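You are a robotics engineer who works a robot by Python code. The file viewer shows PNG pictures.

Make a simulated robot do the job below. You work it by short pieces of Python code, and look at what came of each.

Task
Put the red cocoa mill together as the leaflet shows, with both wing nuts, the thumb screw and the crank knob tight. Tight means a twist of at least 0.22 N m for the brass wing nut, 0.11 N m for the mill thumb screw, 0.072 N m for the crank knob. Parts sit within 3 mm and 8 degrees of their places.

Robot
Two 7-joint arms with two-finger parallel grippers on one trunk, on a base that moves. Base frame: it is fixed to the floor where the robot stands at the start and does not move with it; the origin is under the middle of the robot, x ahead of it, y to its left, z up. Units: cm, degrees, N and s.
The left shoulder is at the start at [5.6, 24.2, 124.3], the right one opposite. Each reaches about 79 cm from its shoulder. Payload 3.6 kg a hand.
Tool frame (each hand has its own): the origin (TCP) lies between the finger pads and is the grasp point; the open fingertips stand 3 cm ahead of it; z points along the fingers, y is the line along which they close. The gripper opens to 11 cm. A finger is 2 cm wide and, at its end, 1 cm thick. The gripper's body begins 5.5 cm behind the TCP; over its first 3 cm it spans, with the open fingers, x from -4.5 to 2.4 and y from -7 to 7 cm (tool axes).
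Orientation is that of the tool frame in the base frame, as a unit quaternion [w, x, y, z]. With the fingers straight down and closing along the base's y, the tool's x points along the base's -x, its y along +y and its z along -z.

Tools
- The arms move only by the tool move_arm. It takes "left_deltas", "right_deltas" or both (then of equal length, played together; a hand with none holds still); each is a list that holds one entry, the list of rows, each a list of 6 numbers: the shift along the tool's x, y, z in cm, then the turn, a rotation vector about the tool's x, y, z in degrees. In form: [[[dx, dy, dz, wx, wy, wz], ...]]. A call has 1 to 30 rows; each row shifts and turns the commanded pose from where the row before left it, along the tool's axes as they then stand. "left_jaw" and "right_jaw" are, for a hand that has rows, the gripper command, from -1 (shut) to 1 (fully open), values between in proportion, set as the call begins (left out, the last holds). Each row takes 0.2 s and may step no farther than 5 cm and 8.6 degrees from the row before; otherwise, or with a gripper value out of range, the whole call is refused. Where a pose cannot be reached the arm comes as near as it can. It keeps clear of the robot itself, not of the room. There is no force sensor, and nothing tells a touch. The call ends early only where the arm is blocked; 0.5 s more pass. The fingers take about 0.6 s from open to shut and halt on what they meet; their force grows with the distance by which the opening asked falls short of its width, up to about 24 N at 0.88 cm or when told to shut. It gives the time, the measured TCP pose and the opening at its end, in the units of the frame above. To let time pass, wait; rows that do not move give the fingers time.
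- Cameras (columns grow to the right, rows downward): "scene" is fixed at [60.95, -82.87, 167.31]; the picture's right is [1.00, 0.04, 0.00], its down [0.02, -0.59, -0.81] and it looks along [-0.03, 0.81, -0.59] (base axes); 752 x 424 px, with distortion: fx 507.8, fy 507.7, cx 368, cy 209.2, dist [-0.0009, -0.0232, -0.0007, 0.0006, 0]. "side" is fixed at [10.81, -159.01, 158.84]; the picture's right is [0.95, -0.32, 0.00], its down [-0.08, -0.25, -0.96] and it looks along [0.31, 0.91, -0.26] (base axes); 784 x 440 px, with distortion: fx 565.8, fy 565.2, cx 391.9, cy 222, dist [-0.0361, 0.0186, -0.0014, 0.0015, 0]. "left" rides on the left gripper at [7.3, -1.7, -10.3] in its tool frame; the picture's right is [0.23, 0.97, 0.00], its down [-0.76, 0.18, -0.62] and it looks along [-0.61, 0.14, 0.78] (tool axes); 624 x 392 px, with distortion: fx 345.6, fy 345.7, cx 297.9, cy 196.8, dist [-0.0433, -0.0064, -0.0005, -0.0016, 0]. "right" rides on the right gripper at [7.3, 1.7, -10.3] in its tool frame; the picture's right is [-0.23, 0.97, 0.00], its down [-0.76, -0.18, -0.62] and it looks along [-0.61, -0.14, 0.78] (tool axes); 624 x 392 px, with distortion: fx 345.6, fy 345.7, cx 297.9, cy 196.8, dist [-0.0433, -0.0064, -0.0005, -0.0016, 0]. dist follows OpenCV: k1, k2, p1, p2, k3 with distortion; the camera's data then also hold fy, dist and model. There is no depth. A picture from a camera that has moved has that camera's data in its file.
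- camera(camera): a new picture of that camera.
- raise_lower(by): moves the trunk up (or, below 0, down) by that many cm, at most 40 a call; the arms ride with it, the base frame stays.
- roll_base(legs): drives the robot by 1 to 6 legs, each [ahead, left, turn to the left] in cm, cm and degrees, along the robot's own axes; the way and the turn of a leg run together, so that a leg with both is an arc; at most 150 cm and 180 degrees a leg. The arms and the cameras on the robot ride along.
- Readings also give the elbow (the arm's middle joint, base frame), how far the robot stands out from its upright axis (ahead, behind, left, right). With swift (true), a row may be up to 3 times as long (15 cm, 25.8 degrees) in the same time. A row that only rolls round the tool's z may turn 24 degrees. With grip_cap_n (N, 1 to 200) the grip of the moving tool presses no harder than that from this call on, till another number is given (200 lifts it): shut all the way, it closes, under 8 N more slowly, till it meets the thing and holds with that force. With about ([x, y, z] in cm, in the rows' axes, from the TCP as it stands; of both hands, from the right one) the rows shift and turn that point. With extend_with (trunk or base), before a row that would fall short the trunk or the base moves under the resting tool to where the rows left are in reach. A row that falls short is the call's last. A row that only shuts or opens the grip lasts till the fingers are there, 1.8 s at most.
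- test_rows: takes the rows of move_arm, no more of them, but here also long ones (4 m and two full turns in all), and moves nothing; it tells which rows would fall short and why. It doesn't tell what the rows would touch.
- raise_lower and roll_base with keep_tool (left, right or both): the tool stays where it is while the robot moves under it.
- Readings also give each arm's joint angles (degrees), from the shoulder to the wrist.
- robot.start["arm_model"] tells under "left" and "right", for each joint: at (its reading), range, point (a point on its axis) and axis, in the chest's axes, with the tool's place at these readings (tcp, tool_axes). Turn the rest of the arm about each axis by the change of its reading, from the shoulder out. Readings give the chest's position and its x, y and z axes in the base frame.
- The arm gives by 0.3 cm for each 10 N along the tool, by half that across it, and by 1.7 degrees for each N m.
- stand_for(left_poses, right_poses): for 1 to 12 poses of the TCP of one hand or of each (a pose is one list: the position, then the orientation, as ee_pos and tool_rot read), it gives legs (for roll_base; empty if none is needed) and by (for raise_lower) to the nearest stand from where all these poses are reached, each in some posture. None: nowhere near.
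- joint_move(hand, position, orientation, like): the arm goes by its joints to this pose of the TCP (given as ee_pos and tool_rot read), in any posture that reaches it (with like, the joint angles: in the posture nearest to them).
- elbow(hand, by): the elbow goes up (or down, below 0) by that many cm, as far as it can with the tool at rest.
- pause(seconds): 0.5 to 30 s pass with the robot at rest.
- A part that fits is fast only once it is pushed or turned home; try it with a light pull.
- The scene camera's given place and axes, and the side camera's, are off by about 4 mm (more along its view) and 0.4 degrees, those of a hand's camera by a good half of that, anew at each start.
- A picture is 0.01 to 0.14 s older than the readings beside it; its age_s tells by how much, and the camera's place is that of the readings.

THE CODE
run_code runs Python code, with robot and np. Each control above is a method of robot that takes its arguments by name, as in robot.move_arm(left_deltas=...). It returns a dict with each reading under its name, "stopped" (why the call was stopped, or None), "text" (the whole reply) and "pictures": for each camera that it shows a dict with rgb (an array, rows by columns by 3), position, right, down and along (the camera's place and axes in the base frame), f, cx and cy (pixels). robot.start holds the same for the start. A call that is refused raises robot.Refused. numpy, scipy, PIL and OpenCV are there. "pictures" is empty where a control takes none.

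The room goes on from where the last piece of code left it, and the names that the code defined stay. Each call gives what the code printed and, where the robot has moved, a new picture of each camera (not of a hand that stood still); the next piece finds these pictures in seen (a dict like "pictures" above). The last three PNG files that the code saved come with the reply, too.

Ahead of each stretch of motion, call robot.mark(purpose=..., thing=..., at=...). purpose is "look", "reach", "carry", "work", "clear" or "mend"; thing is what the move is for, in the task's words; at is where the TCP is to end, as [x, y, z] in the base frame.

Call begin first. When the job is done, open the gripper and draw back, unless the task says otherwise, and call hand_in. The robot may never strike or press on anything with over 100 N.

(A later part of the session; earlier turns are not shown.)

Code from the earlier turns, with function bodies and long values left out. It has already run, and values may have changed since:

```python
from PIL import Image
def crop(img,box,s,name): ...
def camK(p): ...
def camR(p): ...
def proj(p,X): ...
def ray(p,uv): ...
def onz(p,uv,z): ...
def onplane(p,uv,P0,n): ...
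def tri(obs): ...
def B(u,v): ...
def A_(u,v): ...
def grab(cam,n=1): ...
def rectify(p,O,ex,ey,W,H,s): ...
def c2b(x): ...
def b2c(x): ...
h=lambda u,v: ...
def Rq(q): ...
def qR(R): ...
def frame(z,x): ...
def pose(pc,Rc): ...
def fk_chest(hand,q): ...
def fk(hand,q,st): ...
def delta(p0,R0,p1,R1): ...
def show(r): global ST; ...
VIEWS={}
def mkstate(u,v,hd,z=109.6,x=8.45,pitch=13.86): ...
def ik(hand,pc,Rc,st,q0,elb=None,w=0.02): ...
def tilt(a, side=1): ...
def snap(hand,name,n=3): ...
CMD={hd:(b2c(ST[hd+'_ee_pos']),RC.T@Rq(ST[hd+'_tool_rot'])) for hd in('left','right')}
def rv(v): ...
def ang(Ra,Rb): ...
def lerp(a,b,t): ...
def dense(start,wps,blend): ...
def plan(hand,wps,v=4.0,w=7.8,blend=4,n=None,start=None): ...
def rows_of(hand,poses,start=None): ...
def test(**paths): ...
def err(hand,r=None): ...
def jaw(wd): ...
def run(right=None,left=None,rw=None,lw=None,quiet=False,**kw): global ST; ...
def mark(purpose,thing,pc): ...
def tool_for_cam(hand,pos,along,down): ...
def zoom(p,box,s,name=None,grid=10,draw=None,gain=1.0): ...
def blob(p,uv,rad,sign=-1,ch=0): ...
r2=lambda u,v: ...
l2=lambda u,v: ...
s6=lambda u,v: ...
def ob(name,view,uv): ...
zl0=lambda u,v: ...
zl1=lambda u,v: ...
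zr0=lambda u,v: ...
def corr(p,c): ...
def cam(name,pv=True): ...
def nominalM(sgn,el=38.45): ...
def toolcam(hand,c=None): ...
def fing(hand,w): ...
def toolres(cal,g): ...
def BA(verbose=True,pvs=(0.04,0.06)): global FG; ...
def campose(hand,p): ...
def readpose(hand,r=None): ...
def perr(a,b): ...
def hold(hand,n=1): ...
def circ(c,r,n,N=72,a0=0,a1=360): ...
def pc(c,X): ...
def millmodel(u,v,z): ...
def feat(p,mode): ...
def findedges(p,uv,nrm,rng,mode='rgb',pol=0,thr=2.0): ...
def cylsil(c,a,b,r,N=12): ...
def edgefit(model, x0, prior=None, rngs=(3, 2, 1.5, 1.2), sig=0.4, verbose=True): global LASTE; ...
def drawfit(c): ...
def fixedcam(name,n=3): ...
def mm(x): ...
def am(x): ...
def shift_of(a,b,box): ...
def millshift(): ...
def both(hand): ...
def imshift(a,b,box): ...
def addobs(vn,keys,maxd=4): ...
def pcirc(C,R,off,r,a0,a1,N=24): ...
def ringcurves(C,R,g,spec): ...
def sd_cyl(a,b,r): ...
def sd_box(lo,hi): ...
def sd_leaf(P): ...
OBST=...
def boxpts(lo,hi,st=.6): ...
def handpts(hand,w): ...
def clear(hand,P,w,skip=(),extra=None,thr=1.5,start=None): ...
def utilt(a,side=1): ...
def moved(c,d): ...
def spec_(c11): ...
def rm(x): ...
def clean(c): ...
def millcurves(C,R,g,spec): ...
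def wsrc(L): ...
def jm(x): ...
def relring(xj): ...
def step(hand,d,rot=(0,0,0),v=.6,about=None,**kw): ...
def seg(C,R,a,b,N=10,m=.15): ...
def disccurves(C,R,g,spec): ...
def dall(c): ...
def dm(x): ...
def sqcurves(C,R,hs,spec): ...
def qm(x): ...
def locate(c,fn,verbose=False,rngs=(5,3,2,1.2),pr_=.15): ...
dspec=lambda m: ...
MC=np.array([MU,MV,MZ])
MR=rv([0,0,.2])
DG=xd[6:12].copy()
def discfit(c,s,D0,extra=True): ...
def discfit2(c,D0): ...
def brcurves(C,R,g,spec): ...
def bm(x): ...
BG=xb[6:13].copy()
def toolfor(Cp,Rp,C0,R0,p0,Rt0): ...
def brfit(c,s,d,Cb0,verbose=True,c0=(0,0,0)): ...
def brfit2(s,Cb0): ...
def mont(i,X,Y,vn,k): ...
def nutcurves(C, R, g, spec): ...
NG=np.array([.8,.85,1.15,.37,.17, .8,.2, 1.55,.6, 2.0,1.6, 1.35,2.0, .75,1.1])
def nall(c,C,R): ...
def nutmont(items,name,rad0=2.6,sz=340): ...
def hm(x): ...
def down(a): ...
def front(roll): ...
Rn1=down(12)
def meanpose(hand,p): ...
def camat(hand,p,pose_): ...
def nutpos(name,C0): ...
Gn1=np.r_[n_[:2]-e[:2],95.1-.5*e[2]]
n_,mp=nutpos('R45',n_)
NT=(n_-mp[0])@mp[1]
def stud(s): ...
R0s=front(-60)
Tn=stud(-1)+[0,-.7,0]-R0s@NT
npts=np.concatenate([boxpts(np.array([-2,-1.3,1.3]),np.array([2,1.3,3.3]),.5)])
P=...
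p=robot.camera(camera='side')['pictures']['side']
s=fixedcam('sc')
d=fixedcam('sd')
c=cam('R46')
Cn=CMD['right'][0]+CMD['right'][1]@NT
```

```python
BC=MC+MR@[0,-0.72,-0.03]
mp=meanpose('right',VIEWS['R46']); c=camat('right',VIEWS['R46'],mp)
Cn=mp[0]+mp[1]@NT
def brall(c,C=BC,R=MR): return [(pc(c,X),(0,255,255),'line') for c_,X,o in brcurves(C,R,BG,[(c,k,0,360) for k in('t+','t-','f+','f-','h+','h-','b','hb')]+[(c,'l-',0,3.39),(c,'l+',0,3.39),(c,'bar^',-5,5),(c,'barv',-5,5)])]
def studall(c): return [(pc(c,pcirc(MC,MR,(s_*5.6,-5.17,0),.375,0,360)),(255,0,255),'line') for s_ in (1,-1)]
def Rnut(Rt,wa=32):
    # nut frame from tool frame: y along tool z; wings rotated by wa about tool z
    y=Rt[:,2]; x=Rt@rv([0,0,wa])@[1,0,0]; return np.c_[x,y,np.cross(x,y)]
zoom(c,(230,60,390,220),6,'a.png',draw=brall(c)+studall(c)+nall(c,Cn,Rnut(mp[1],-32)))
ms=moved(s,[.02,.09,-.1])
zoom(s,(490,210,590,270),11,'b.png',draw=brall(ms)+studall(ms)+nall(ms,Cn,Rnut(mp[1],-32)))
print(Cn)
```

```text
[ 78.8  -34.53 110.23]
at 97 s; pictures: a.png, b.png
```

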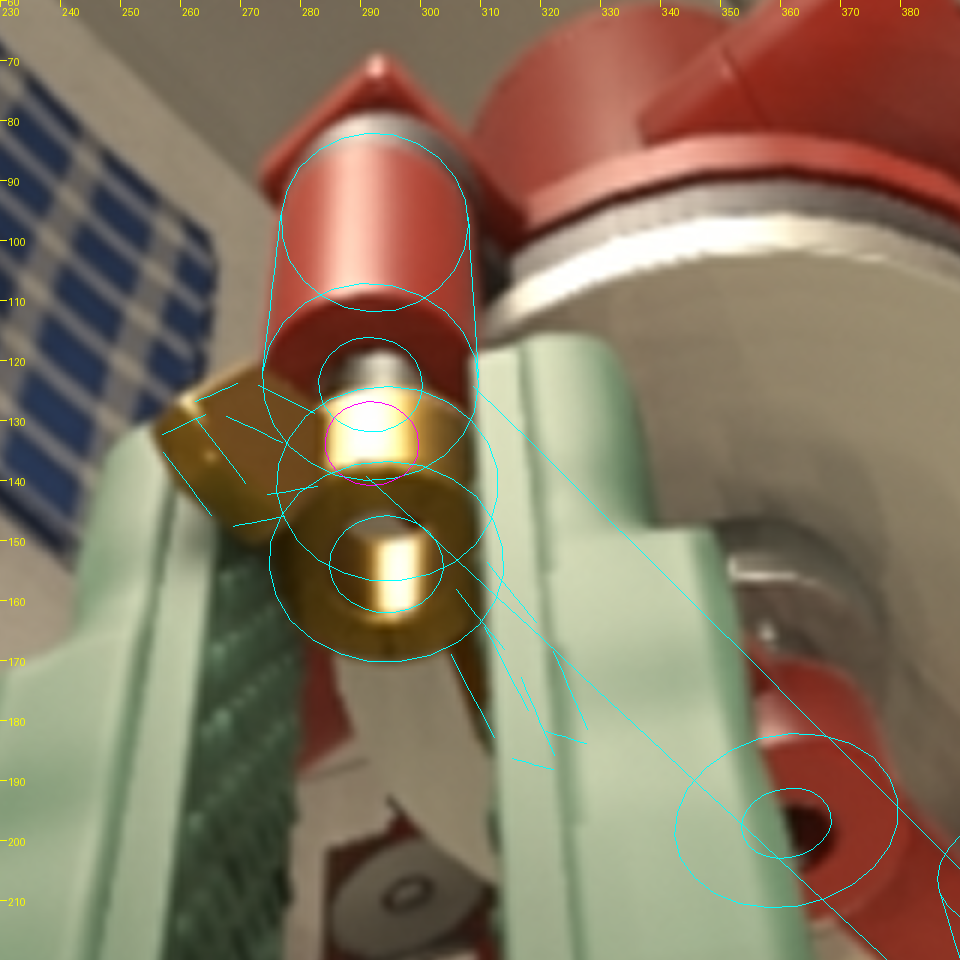

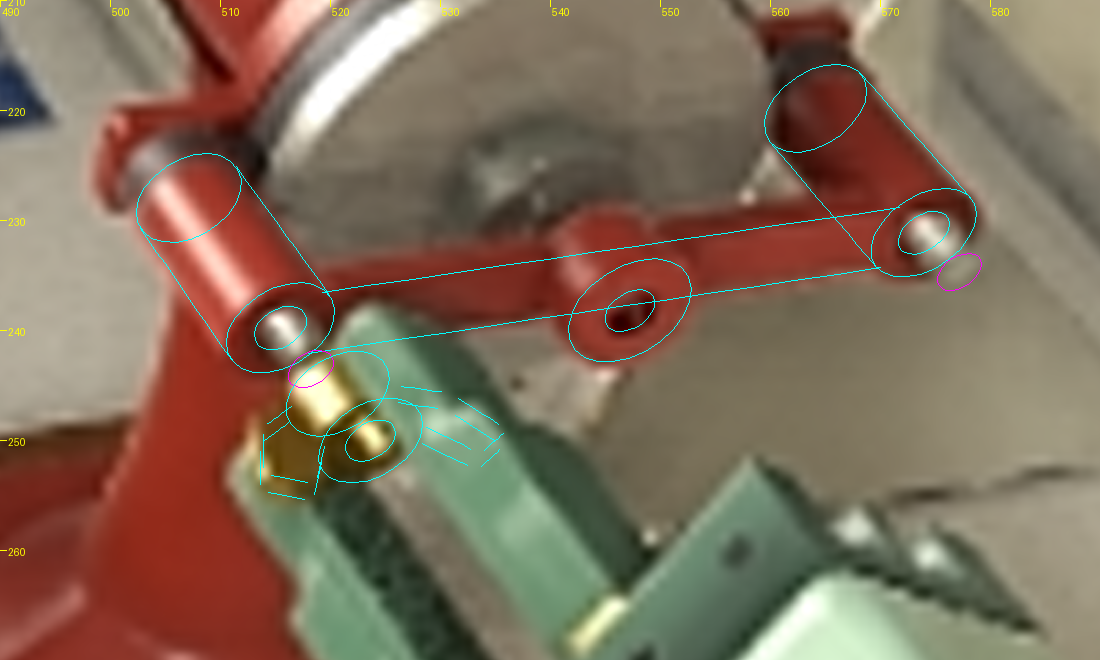

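```python
def nutfit(c,s,mp,NT_,side=-1,verbose=True):
    Cn=mp[0]+mp[1]@NT_; Rn=Rnut(mp[1],-32); cc={'mode':'c'}; rr={'mode':'r'}
    def f(x):
        m=moved(c,x[:3]); ms=moved(s,np.array([.02,.09,-.1])+x[3:6]); C=Cn+x[:3]+mp[1]@x[6:9]
        L=brcurves(BC,MR,BG,[(m,'t-',110,190,rr),(m,'f-',100,200,cc),(m,'l-',.3,3.0,dict(mode='c')),(m,'hb',-10,80,rr),(m,'b',20,90,rr),
           (ms,'l-',.3,3.0,cc),(ms,'f-',70,170,cc),(ms,'f+',70,170,cc),(ms,'t+',-80,10,cc),(ms,'b',220,340,cc),(ms,'hb',0,360,rr)])
        L+=disccurves(MC+[0,-2.58,0],MR,DG,[(m,'out',20,150)])
        L+=nutcurves(C,Rn,NG,[(m,'top',150,270,rr),(m,'base',20,45)])
        return L
    x=edgefit(f,[0]*9,[.12]*3+[.08]*3+[.05,.05,.03],rngs=(4,3,2,1.5,1.2),verbose=verbose)
    C=Cn+x[:3]+mp[1]@x[6:9]; print('nut base - stud tip',MR.T@(C-stud(side))); return x
x=nutfit(c,s,mp,NT)
zoom(c,(230,60,430,220),5,'a.png',draw=drawfit(c))
zoom(s,(490,210,590,270),11,'b.png',draw=drawfit(s))
```

```text
fit [0.018, 0.263, -0.015, 0.022, 0.07, 0.053, 0.014, -0.149, -0.029] 
 +- [0.011, 0.025, 0.008, 0.038, 0.051, 0.049, 0.022, 0.011, 0.027] 
 res [(24, 0.27, 0.13), (24, -0.23, 0.15), (12, 0.27, 0.14), (11, -0.26, 0.48), (24, -0.2, 0.14), (21, 0.64, 0.18), (6, 0.06, 0.33), (10, 0.17, 0.15), (24, 0.04, 0.16), (24, -0.06, 0.18), (16, 0.12, 0.19), (24, -0.05, 0.18), (24, -0.14, 0.24), (18, -0.61, 0.63), (18, 0.41, 0.39), (6, 0.46, 0.33)]
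nut base - stud tip [-0.02 -0.55 -0.  ]
at 97 s; pictures: a.png, b.png
```

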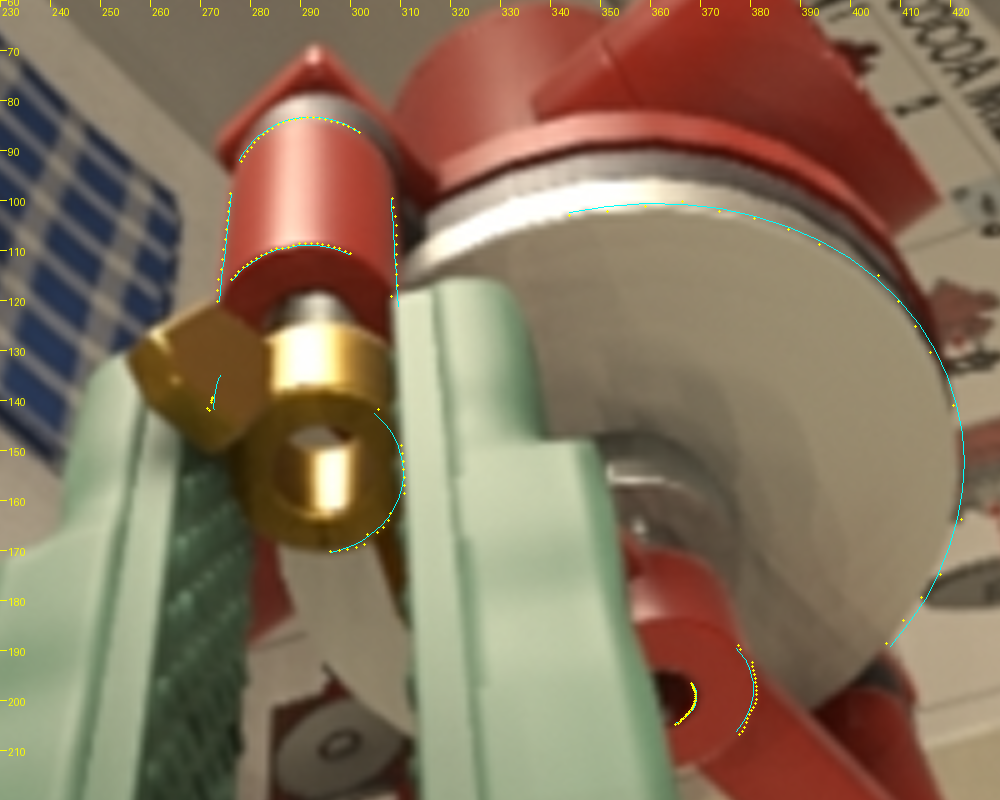

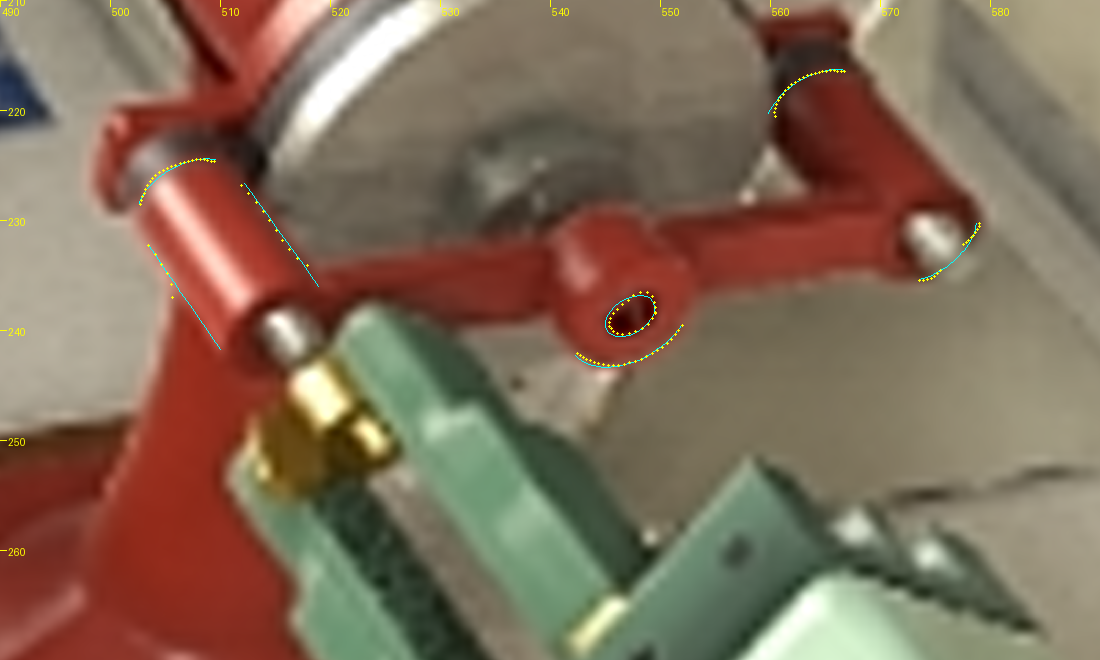

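```python
def nutfit(c,s,mp,NT_,side=-1,verbose=True):
    Cn=mp[0]+mp[1]@NT_; Rn=Rnut(mp[1],-32); cc={'mode':'c'}; rr={'mode':'r'}
    def f(x):
        m=moved(c,x[:3]); ms=moved(s,np.array([.02,.09,-.1])+x[3:6]); C=Cn+x[:3]+mp[1]@x[6:9]
        L=brcurves(BC,MR,BG,[(m,'t-',110,190,rr),(m,'f-',100,200,cc),(m,'l-',.3,3.0,dict(mode='c')),(m,'b',20,90,rr),
           (ms,'l-',.3,3.0,cc),(ms,'f-',70,170,cc),(ms,'f+',70,170,cc),(ms,'t+',-80,10,cc),(ms,'b',220,340,cc),(ms,'hb',0,360,rr)])
        L+=disccurves(MC+[0,-2.58,0],MR,DG,[(m,'out',20,150)])
        L+=nutcurves(C,Rn,NG,[(m,'top',120,175,rr),(m,'top',-60,-10,rr),(m,'base',-55,-15),(m,'hole',-70,0),(m,'hole',100,150)])
        return L
    x=edgefit(f,[0]*9,[.12]*3+[.08]*3+[.05,.05,.03],rngs=(3,2,1.5,1.2),verbose=verbose)
    C=Cn+x[:3]+mp[1]@x[6:9]; print('nut base - stud tip',MR.T@(C-stud(side))); return x
x=nutfit(c,s,mp,NT)
zoom(c,(250,60,340,180),8,'a.png',draw=drawfit(c),gain=1.3)
```

```text
fit [0.033, 0.324, -0.036, 0.022, 0.07, 0.053, -0.004, -0.038, 0.003] 
 +- [0.012, 0.03, 0.009, 0.038, 0.051, 0.049, 0.015, 0.014, 0.026] 
 res [(24, 0.31, 0.12), (24, -0.3, 0.13), (12, 0.29, 0.14), (10, -0.19, 0.23), (21, 0.37, 0.24), (6, 0.06, 0.33), (10, 0.17, 0.15), (24, 0.04, 0.16), (24, -0.06, 0.18), (16, 0.12, 0.19), (24, -0.05, 0.18), (24, -0.14, 0.24), (16, -0.66, 0.57), (24, -0.21, 0.32), (19, -0.54, 0.46), (24, -0.02, 0.12), (24, 0.53, 0.36), (24, 1.23, 0.74)]
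nut base - stud tip [ 0.06 -0.46  0.06]
at 97 s; pictures: a.png
```

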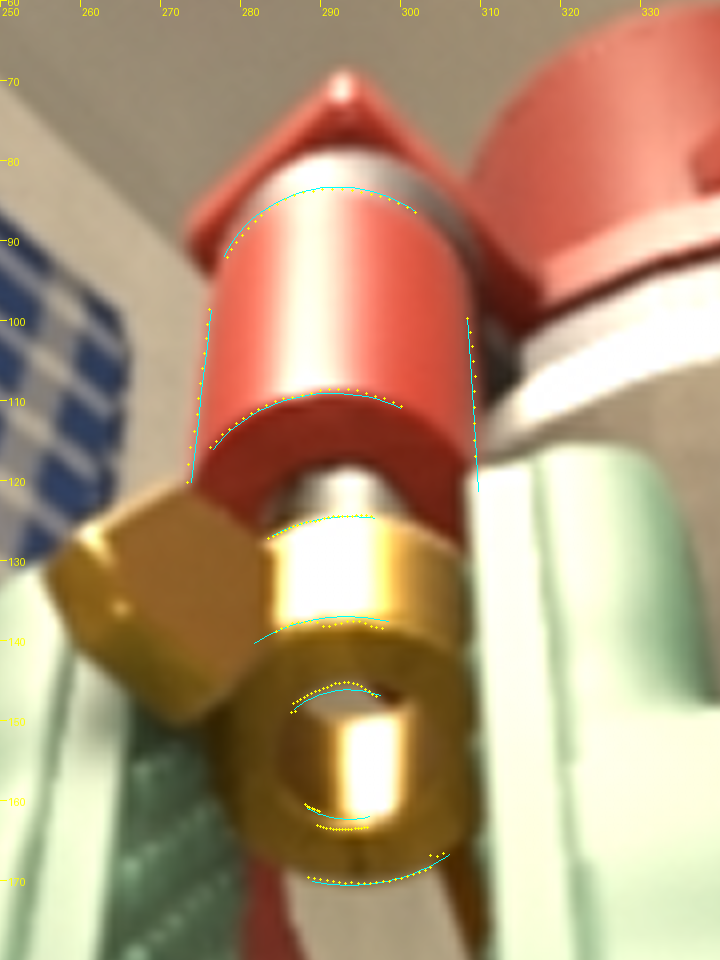

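```python
tgt=CMD['right'][0]+[-.05,.9,-.07]
mark('carry','first wing nut',tgt)
r=run(right=plan('right',[(CMD['right'][0]+[-.05,.3,-.07],CMD['right'][1]),(tgt,CMD['right'][1])],v=.3,blend=.2))
print(both('right'))
snap('right','R47'); c=cam('R47'); s=fixedcam('sc')
mp=meanpose('right',VIEWS['R47']); c=camat('right',VIEWS['R47'],mp); Cn=mp[0]+mp[1]@NT; print('nut-stud',Cn-stud(-1))
zoom(c,(240,60,350,190),7,'a.png',draw=brall(c)+studall(c))
zoom(s,(490,210,590,270),11,'b.png')
```

```text
right t 98.5 tcp [ 78.6  -37.05 110.1 ] err [ 0.   -0.22 -0.01] [ 0.23 -0.21  0.15] w 1.59 q [75.9, 32.4, -43.5, 88.0, -65.1, 66.0, -135.2] elb [ 56.28 -70.61  98.1 ]
[ 0.03 -0.18 -0.01  0.18 -0.15  0.12]
nut-stud [-0.03  0.02 -0.07]
at 98 s; pictures: scene, right, side, a.png, b.png
```

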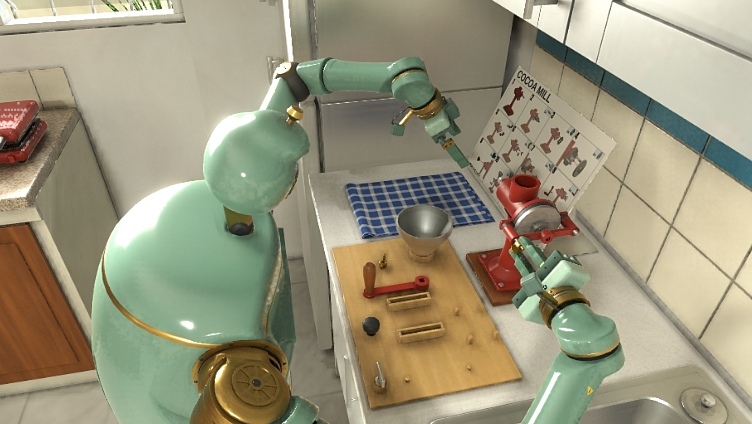

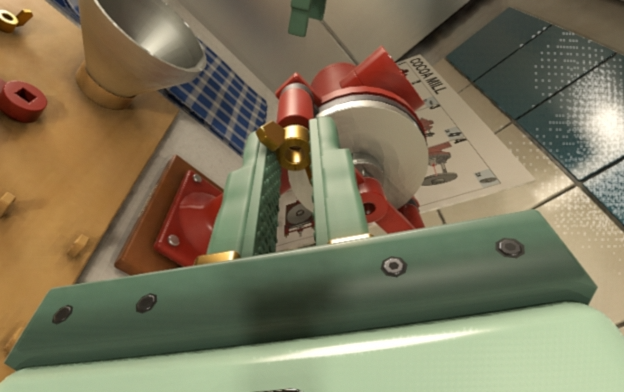

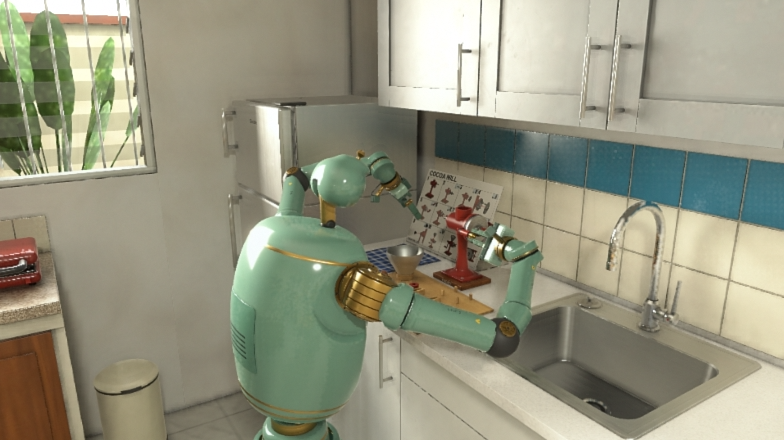

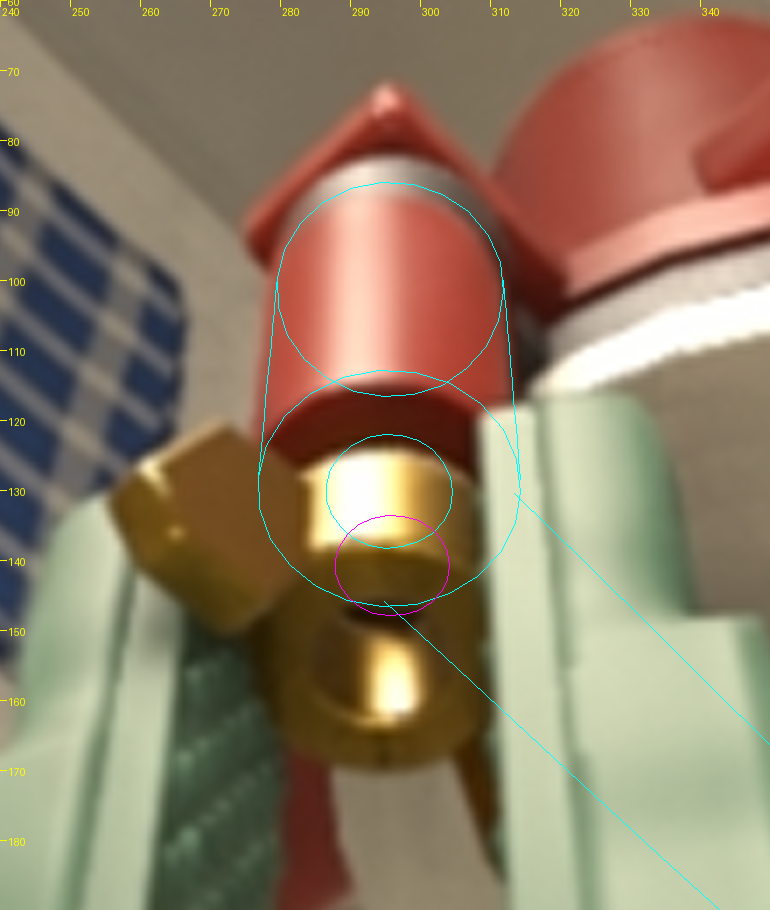

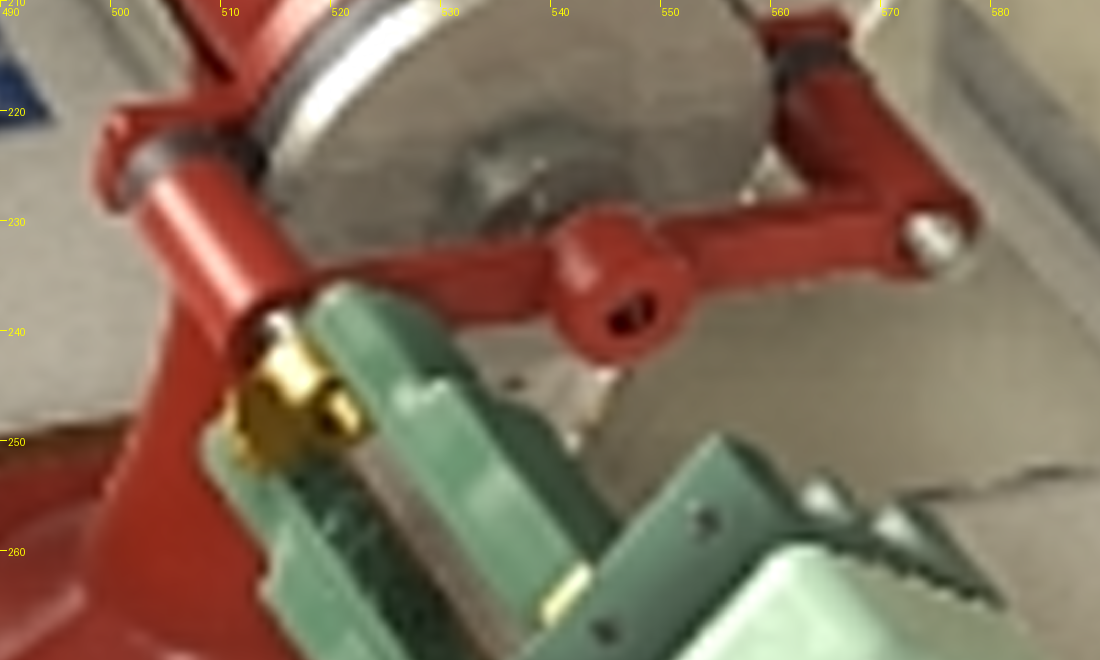

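```python
mark('work','first wing nut',CMD['right'][0]+[0,.3,0])
r=step('right',[0.02,.3,0.02],v=.3)
print(both('right'))
snap('right','R48'); s=fixedcam('sc')
mp=meanpose('right',VIEWS['R48']); c=camat('right',VIEWS['R48'],mp); Cn=mp[0]+mp[1]@NT; print('nut-stud',Cn-stud(-1))
print('leg shift',imshift(VIEWS['R47'],VIEWS['R48'],(270,65,310,118)),'nut shift',imshift(VIEWS['R47'],VIEWS['R48'],(255,128,305,172)))
zoom(c,(240,60,350,190),7,'a.png')
```

```text
right t 99.3 tcp [ 78.72 -36.74 110.04] err [ 0.1  -0.21 -0.09] [ 0.23 -0.21  0.15] w 1.59 q [76.0, 32.0, -43.7, 87.8, -65.3, 65.8, -135.1] elb [ 56.59 -70.64  98.32]
[ 0.09 -0.22 -0.01  0.18 -0.14  0.09]
nut-stud [ 0.06  0.28 -0.05]
leg shift (array([-1.15,  1.2 ], dtype=float32), 0.986) nut shift (array([0.03, 0.49], dtype=float32), 0.952)
at 99 s; pictures: scene, right, side, a.png
```

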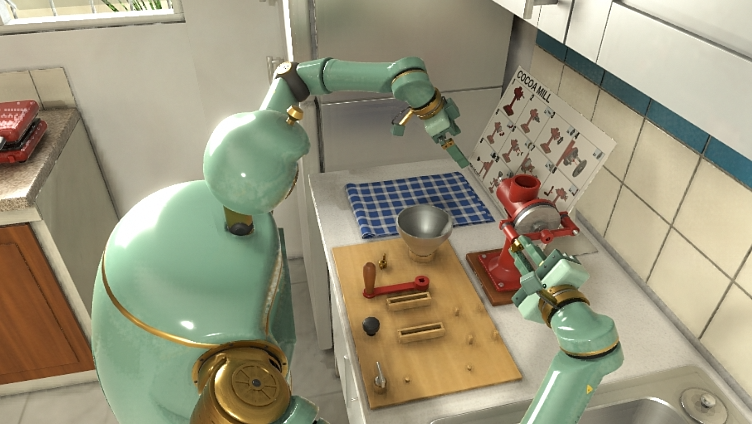

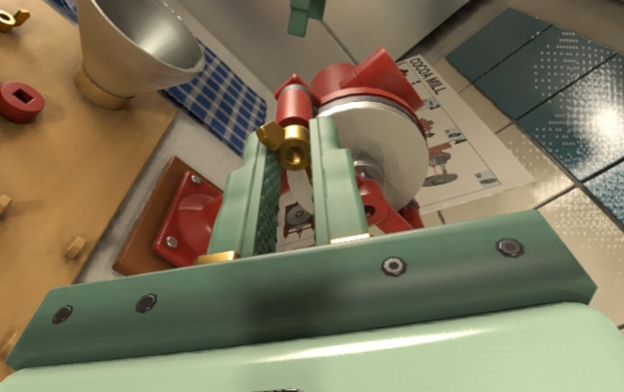

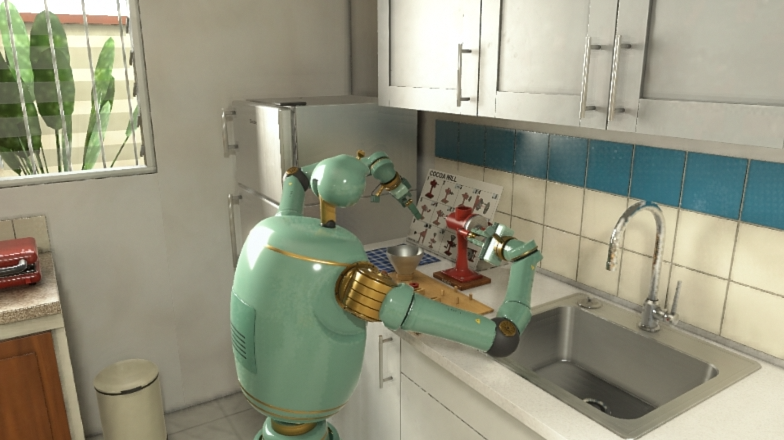

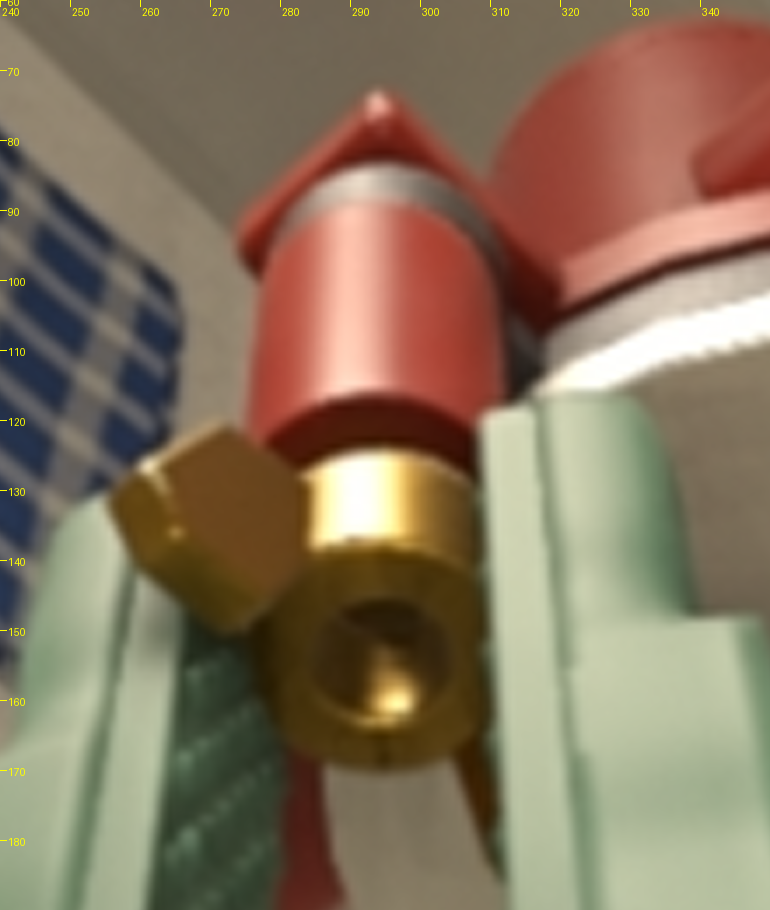

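```python
mark('work','first wing nut',CMD['right'][0]+[0,.35,0])
r=step('right',[0,.35,0],v=.3)
print(both('right'))
snap('right','R49'); s=fixedcam('sc')
mp=meanpose('right',VIEWS['R49']); c=camat('right',VIEWS['R49'],mp); Cn=mp[0]+mp[1]@NT; print('nut-stud',Cn-stud(-1))
print('leg shift',imshift(VIEWS['R48'],VIEWS['R49'],(270,65,310,118)),'nut shift',imshift(VIEWS['R48'],VIEWS['R49'],(255,128,305,172)))
zoom(c,(240,60,350,190),7,'a.png')
```

```text
right t 100.2 tcp [ 78.75 -36.53 110.05] err [ 0.13 -0.35 -0.08] [ 0.1  -0.04  0.18] w 1.59 q [76.2, 31.6, -43.9, 87.8, -65.5, 65.4, -134.7] elb [ 56.62 -70.14  98.25]
[ 0.16 -0.34 -0.1   0.08  0.    0.08]
nut-stud [ 0.12  0.51 -0.14]
leg shift (array([-0.63,  0.97], dtype=float32), 0.992) nut shift (array([0.11, 0.03], dtype=float32), 0.993)
at 100 s; pictures: scene, side, a.png
```

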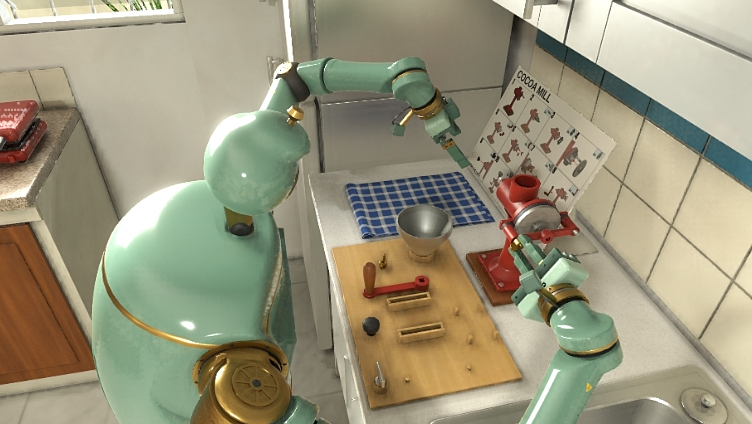

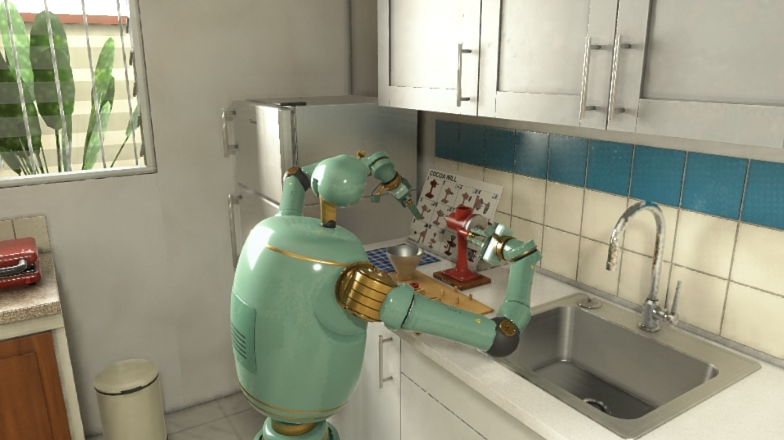

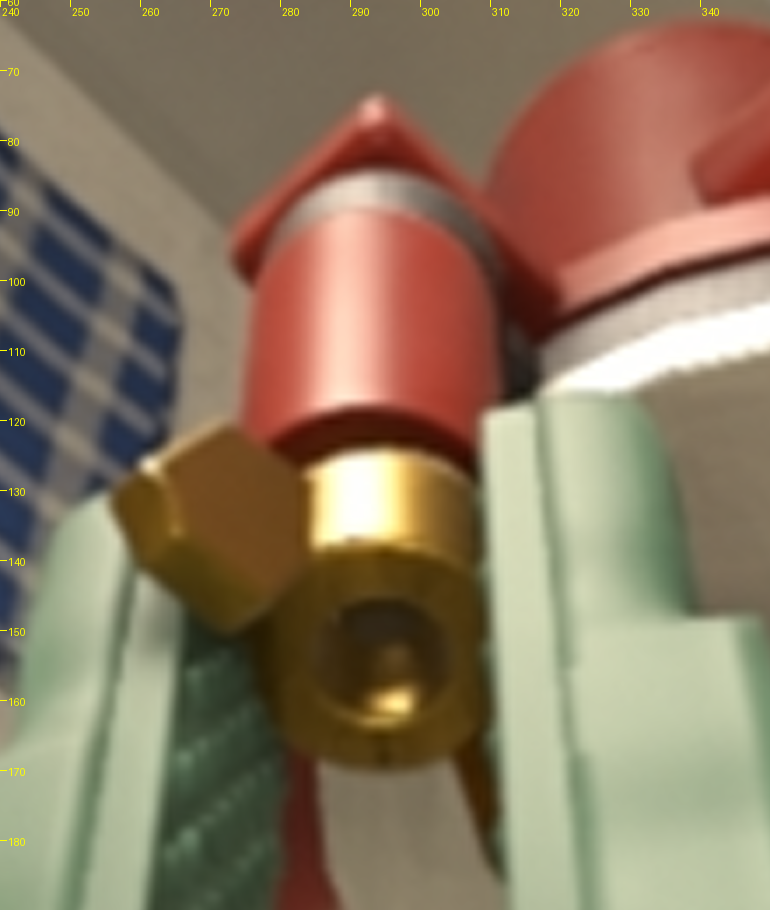

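```python
def rollposes(hand,deg,adv=0,ax=(0,0),w=20.,start=None):
    p0,R0=start or CMD[hand]; a=np.array([ax[0],ax[1],0.])
    def prof(n): k=np.arange(n); return np.minimum(1,np.minimum((k+1)/2.,(n-k)/2.))
    n=1
    while prof(n).sum()*w<abs(deg): n+=1
    s=np.cumsum(prof(n)); s/=s[-1]; out=[]
    for t in s:
        R=R0@rv([0,0,deg*t]); out.append((p0+R0@a-R@a+R0[:,2]*adv*t,R))
    return out
def state(hand='right',name=None):
    b=both(hand); R=CMD[hand][1]
    print('tool err xyz',(R.T@b[:3]).round(2),'rot',(R.T@b[3:]).round(2),'uvz',b[:3].round(2),'w',ST[hand+'_gripper_width'],'v',round(CMD[hand][0][1]+b[1],2),'j7',ST[hand+'_joint angles'][6],'elb',b2c(ST[hand+'_elbow']).round(1),'t',ST['clock'])
    if name: snap(hand,name)
    return b
P=rollposes('right',150,.1,(-.14,-.03))
mark('work','first wing nut',P[-1][0])
try:
    r=run(right=P,quiet=True); state('right','R50')
except robot.Refused as e: print('refused',e)
```

```text
tool err xyz [ 0.02  0.02 -0.35] rot [0.13 0.09 0.02] uvz [ 0.03 -0.35 -0.02] w 1.59 v -36.43 j7 3.1 elb [ 56.5 -73.  104.3] t 102.3
at 102 s; pictures: scene, right, side
```

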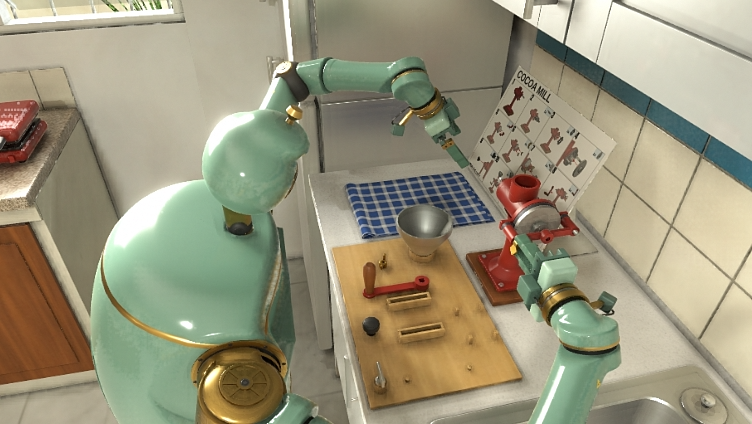

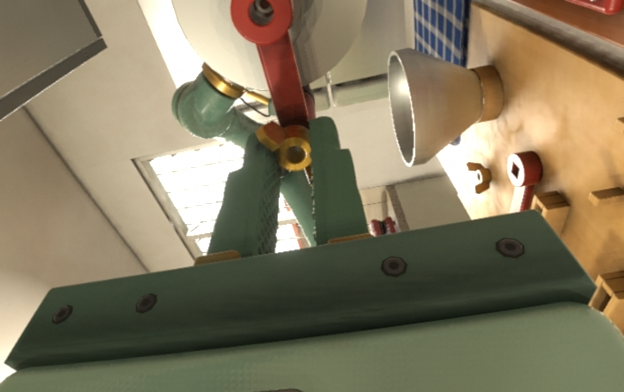

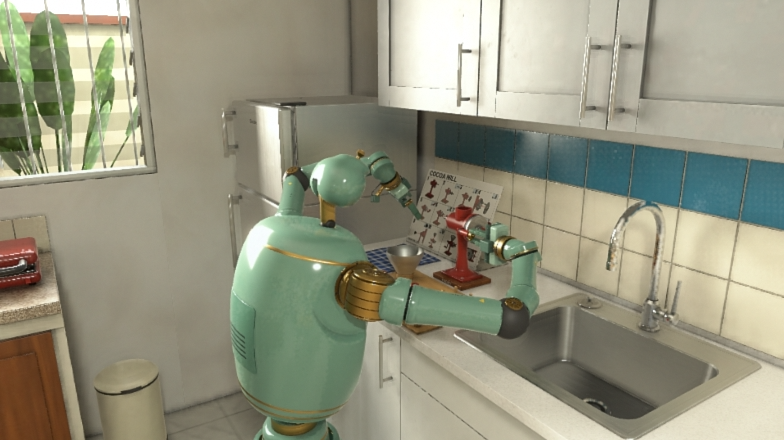

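```python
P=rollposes('right',170,.08,(-.14,-.03))
mark('work','first wing nut',P[-1][0])
r=run(right=P,quiet=True); state('right','R51')
c=cam('R51'); s=fixedcam('sc')
zoom(c,(240,60,350,190),7,'a.png',gain=1.3)
zoom(s,(490,210,590,270),11,'b.png')
print('nut shift',imshift(VIEWS['R49'],VIEWS['R51'],(255,128,305,172)))
```

```text
tool err xyz [-0.09 -0.02 -0.46] rot [-0.15 -0.35 -0.03] uvz [ 0.09 -0.46 -0.  ] w 1.59 v -36.45 j7 144.4 elb [ 56.4 -73.7 113.5] t 104.6
nut shift (array([5.56, 0.96], dtype=float32), 0.742)
at 105 s; pictures: scene, right, side, a.png, b.png
```

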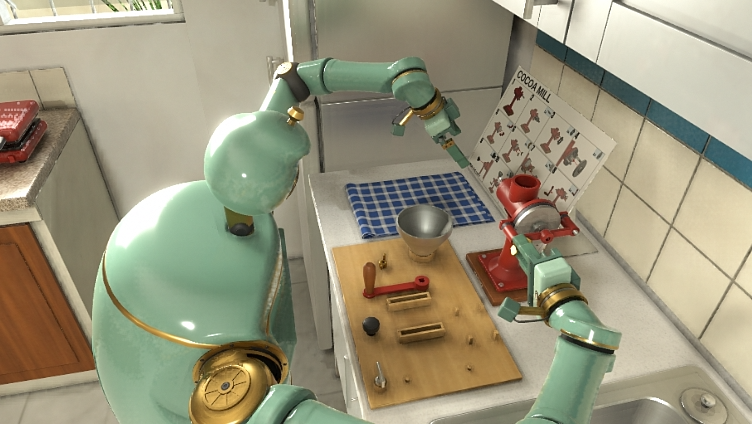

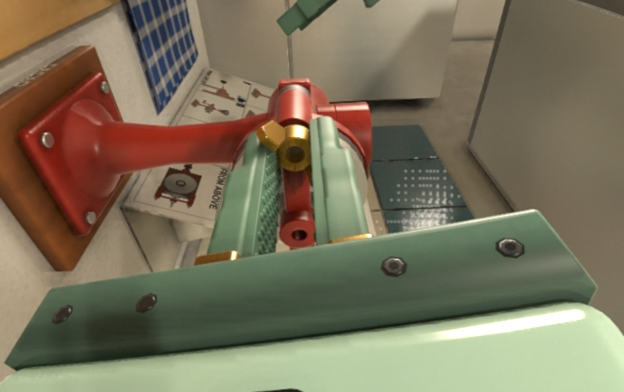

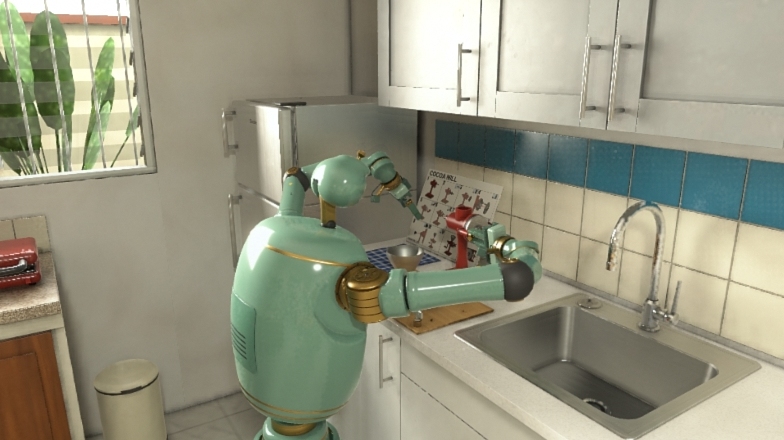

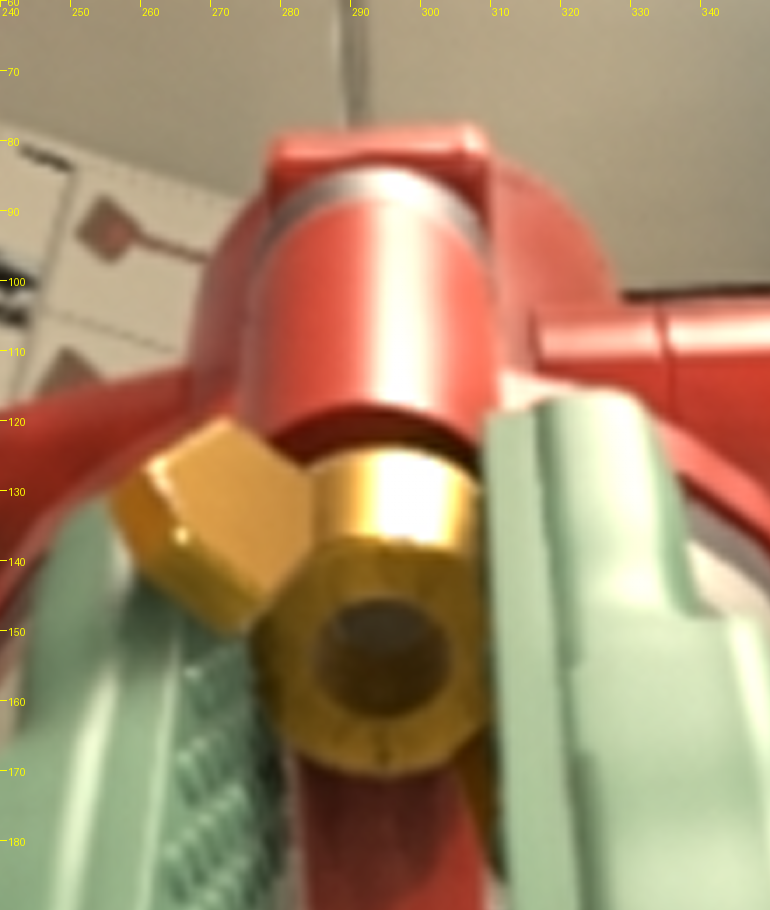

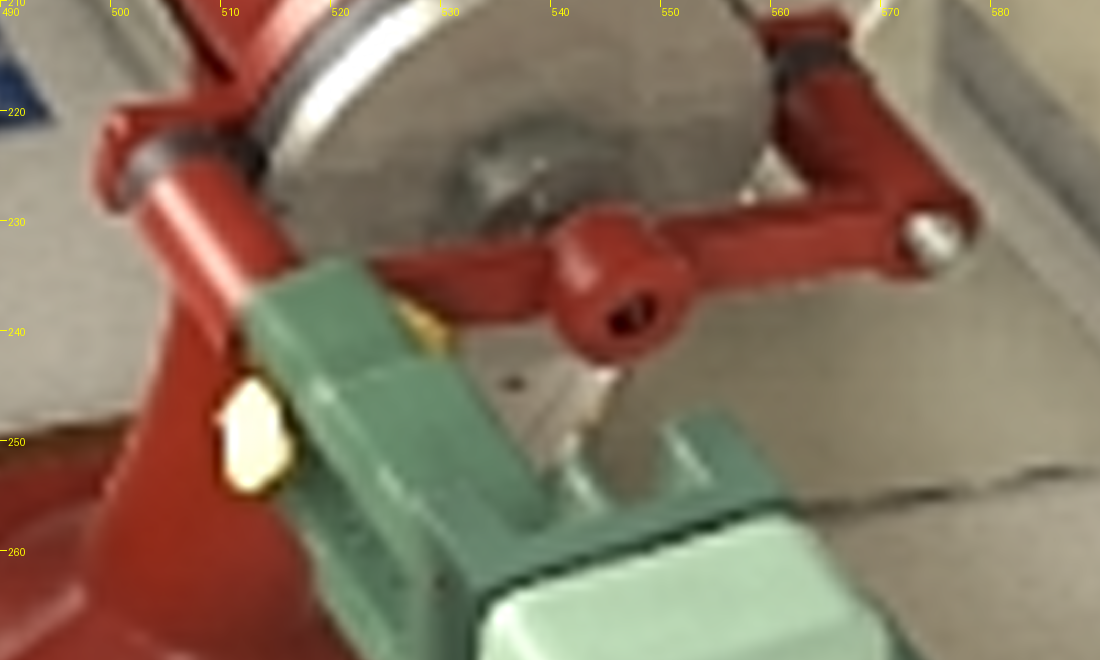

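```python
ims=[]
for n in('R48','R49','R50','R51'):
    v=VIEWS[n]; sub=dict(v); a=np.asarray(v['rgb'],np.float32); sub['rgb']=255*(a/255)**.55
    ims.append(np.array(zoom(sub,(275,110,312,175),9,grid=5)))
Image.fromarray(np.hstack(ims)).save('a.png')
for n in('R48','R49','R50','R51'):
    a=np.asarray(VIEWS[n]['rgb'],np.float32); print(n,a[112:128,291:296].mean((1,2)).round(0)); print('   ',a[143:166,292:296].mean((1,2)).round(0))
```

```text
R48 [192. 194. 199. 196. 129.  64.  37.  36.  37.  38.  37.  34.  87. 187. 244. 246.]
    [ 56.  57.  56.  35.  25.  26.  28.  32.  34.  41.  53.  57.  61.  72.  81.  86. 100. 121. 121. 105. 122.  77.  44.]
R49 [187. 187. 187. 189. 192. 188. 110.  50.  36.  35.  35.  35.  96. 200. 244. 247.]
    [ 58.  60.  59.  36.  31.  35.  37.  37.  37.  37.  41.  42.  43.  42.  41.  46.  75. 109. 112.  96. 119.  78.  46.]
R50 [31. 29. 28. 26. 25. 24. 22. 18. 17. 18. 18. 18. 22. 32. 34. 35.]
    [ 71.  76.  76.  50.  39.  40.  40.  38.  37.  36.  34.  34.  35.  34.  34.  35.  35.  35.  33.  37.  68. 106. 130.]
R51 [172. 172. 173. 176. 176. 151.  79.  36.  36.  36.  34.  36.  83. 157. 189. 190.]
    [63. 68. 68. 44. 34. 35. 35. 34. 33. 32. 29. 27. 26. 25. 26. 27. 27. 26. 24. 29. 44. 51. 51.]
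at 105 s; pictures: a.png
```

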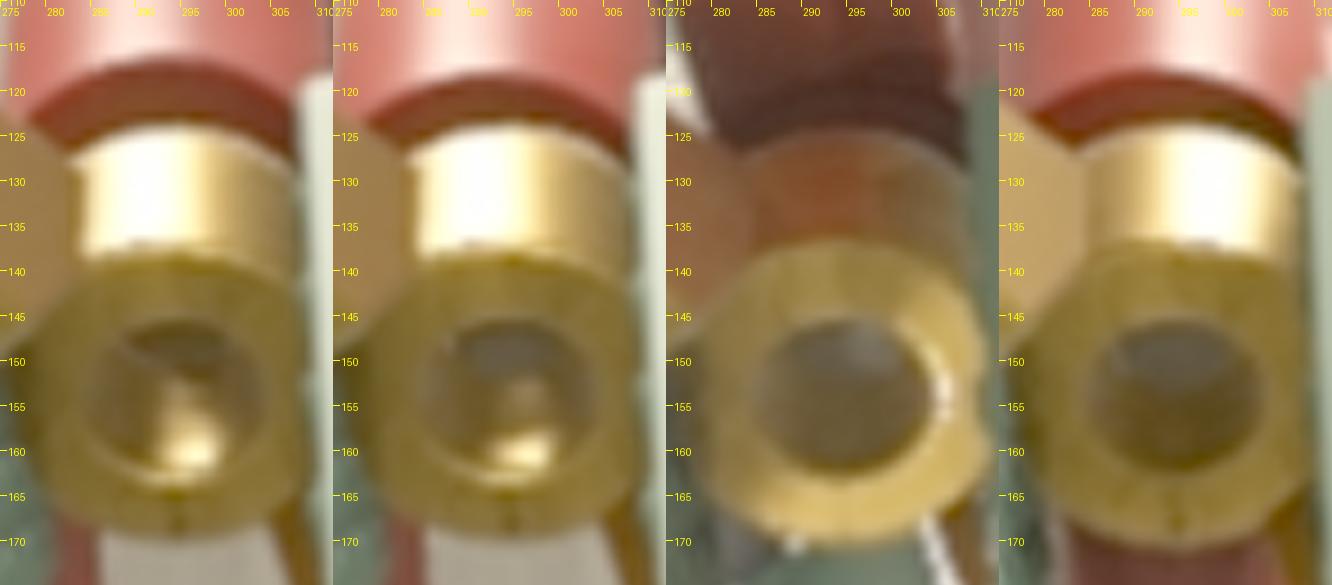

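```python
ims=[]
for n in('R48','R49','R50','R51'):
    a=np.asarray(VIEWS[n]['rgb'],np.float32); q=a[...,2]/(a[...,0]+2); print(n,(100*q[144:163,292:296].mean(1)).round(0))
    sub={'rgb':np.dstack([q*255]*3)}; ims.append(np.array(zoom(sub,(275,135,312,175),9,grid=5)))
Image.fromarray(np.hstack(ims)).save('a.png')
for n in ('R47','R48','R49','R50','R51'):
    v=VIEWS[n]; print(n,campose('right',v)[0].round(2),b2c(v['tp']).round(2))
```

```text
R48 [23. 29. 16.  8. 16. 20. 25. 22. 24. 28. 27. 25. 28. 29. 27. 30. 35. 34. 29.]
R49 [24. 31. 20. 26. 40. 45. 44. 40. 31. 26. 23. 22. 20. 17. 14. 27. 35. 33. 27.]
R50 [31. 39. 34. 39. 50. 51. 49. 45. 41. 34. 31. 30. 29. 29. 30. 30. 28. 18. 11.]
R51 [25. 34. 29. 34. 46. 49. 47. 44. 39. 31. 21. 16. 13. 12. 14. 14. 11.  4.  6.]
R47 [ 78.65 -36.97 110.11] [ 78.6  -37.05 110.1 ]
R48 [ 78.7  -36.75 110.21] [ 78.72 -36.74 110.04]
R49 [ 78.81 -36.5  110.02] [ 78.75 -36.53 110.05]
R50 [ 78.84 -36.47 109.93] [ 78.94 -36.39 110.03]
R51 [ 78.73 -36.44 110.05] [ 78.61 -36.46 110.03]
at 105 s; pictures: a.png
```

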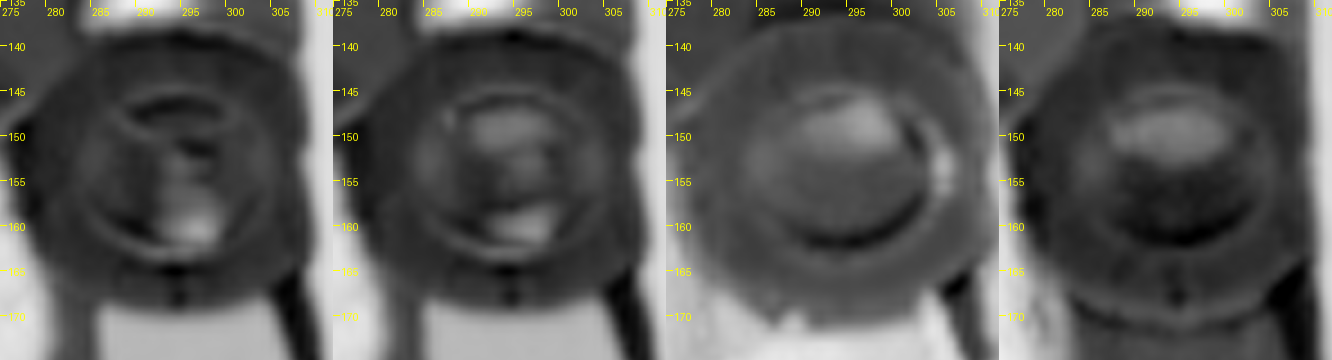

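```python
P=rollposes('right',20,0,(-.14,-.03)); p_,R_=P[-1]
P+=plan('right',[(p_+[0,-.65,0],R_)],v=.35,start=P[-1])
mark('work','first wing nut',P[-1][0])
r=run(right=P,quiet=True); state('right','R52')
zoom(VIEWS['R52'],(240,60,350,190),7,'a.png',gain=1.3)
```

```text
tool err xyz [-0.09  0.04  0.24] rot [-0.19 -0.18  0.06] uvz [0.1  0.25 0.03] w 1.59 v -36.4 j7 158.8 elb [ 56.6 -73.4 115.2] t 106.1
at 106 s; pictures: scene, right, side, a.png
```

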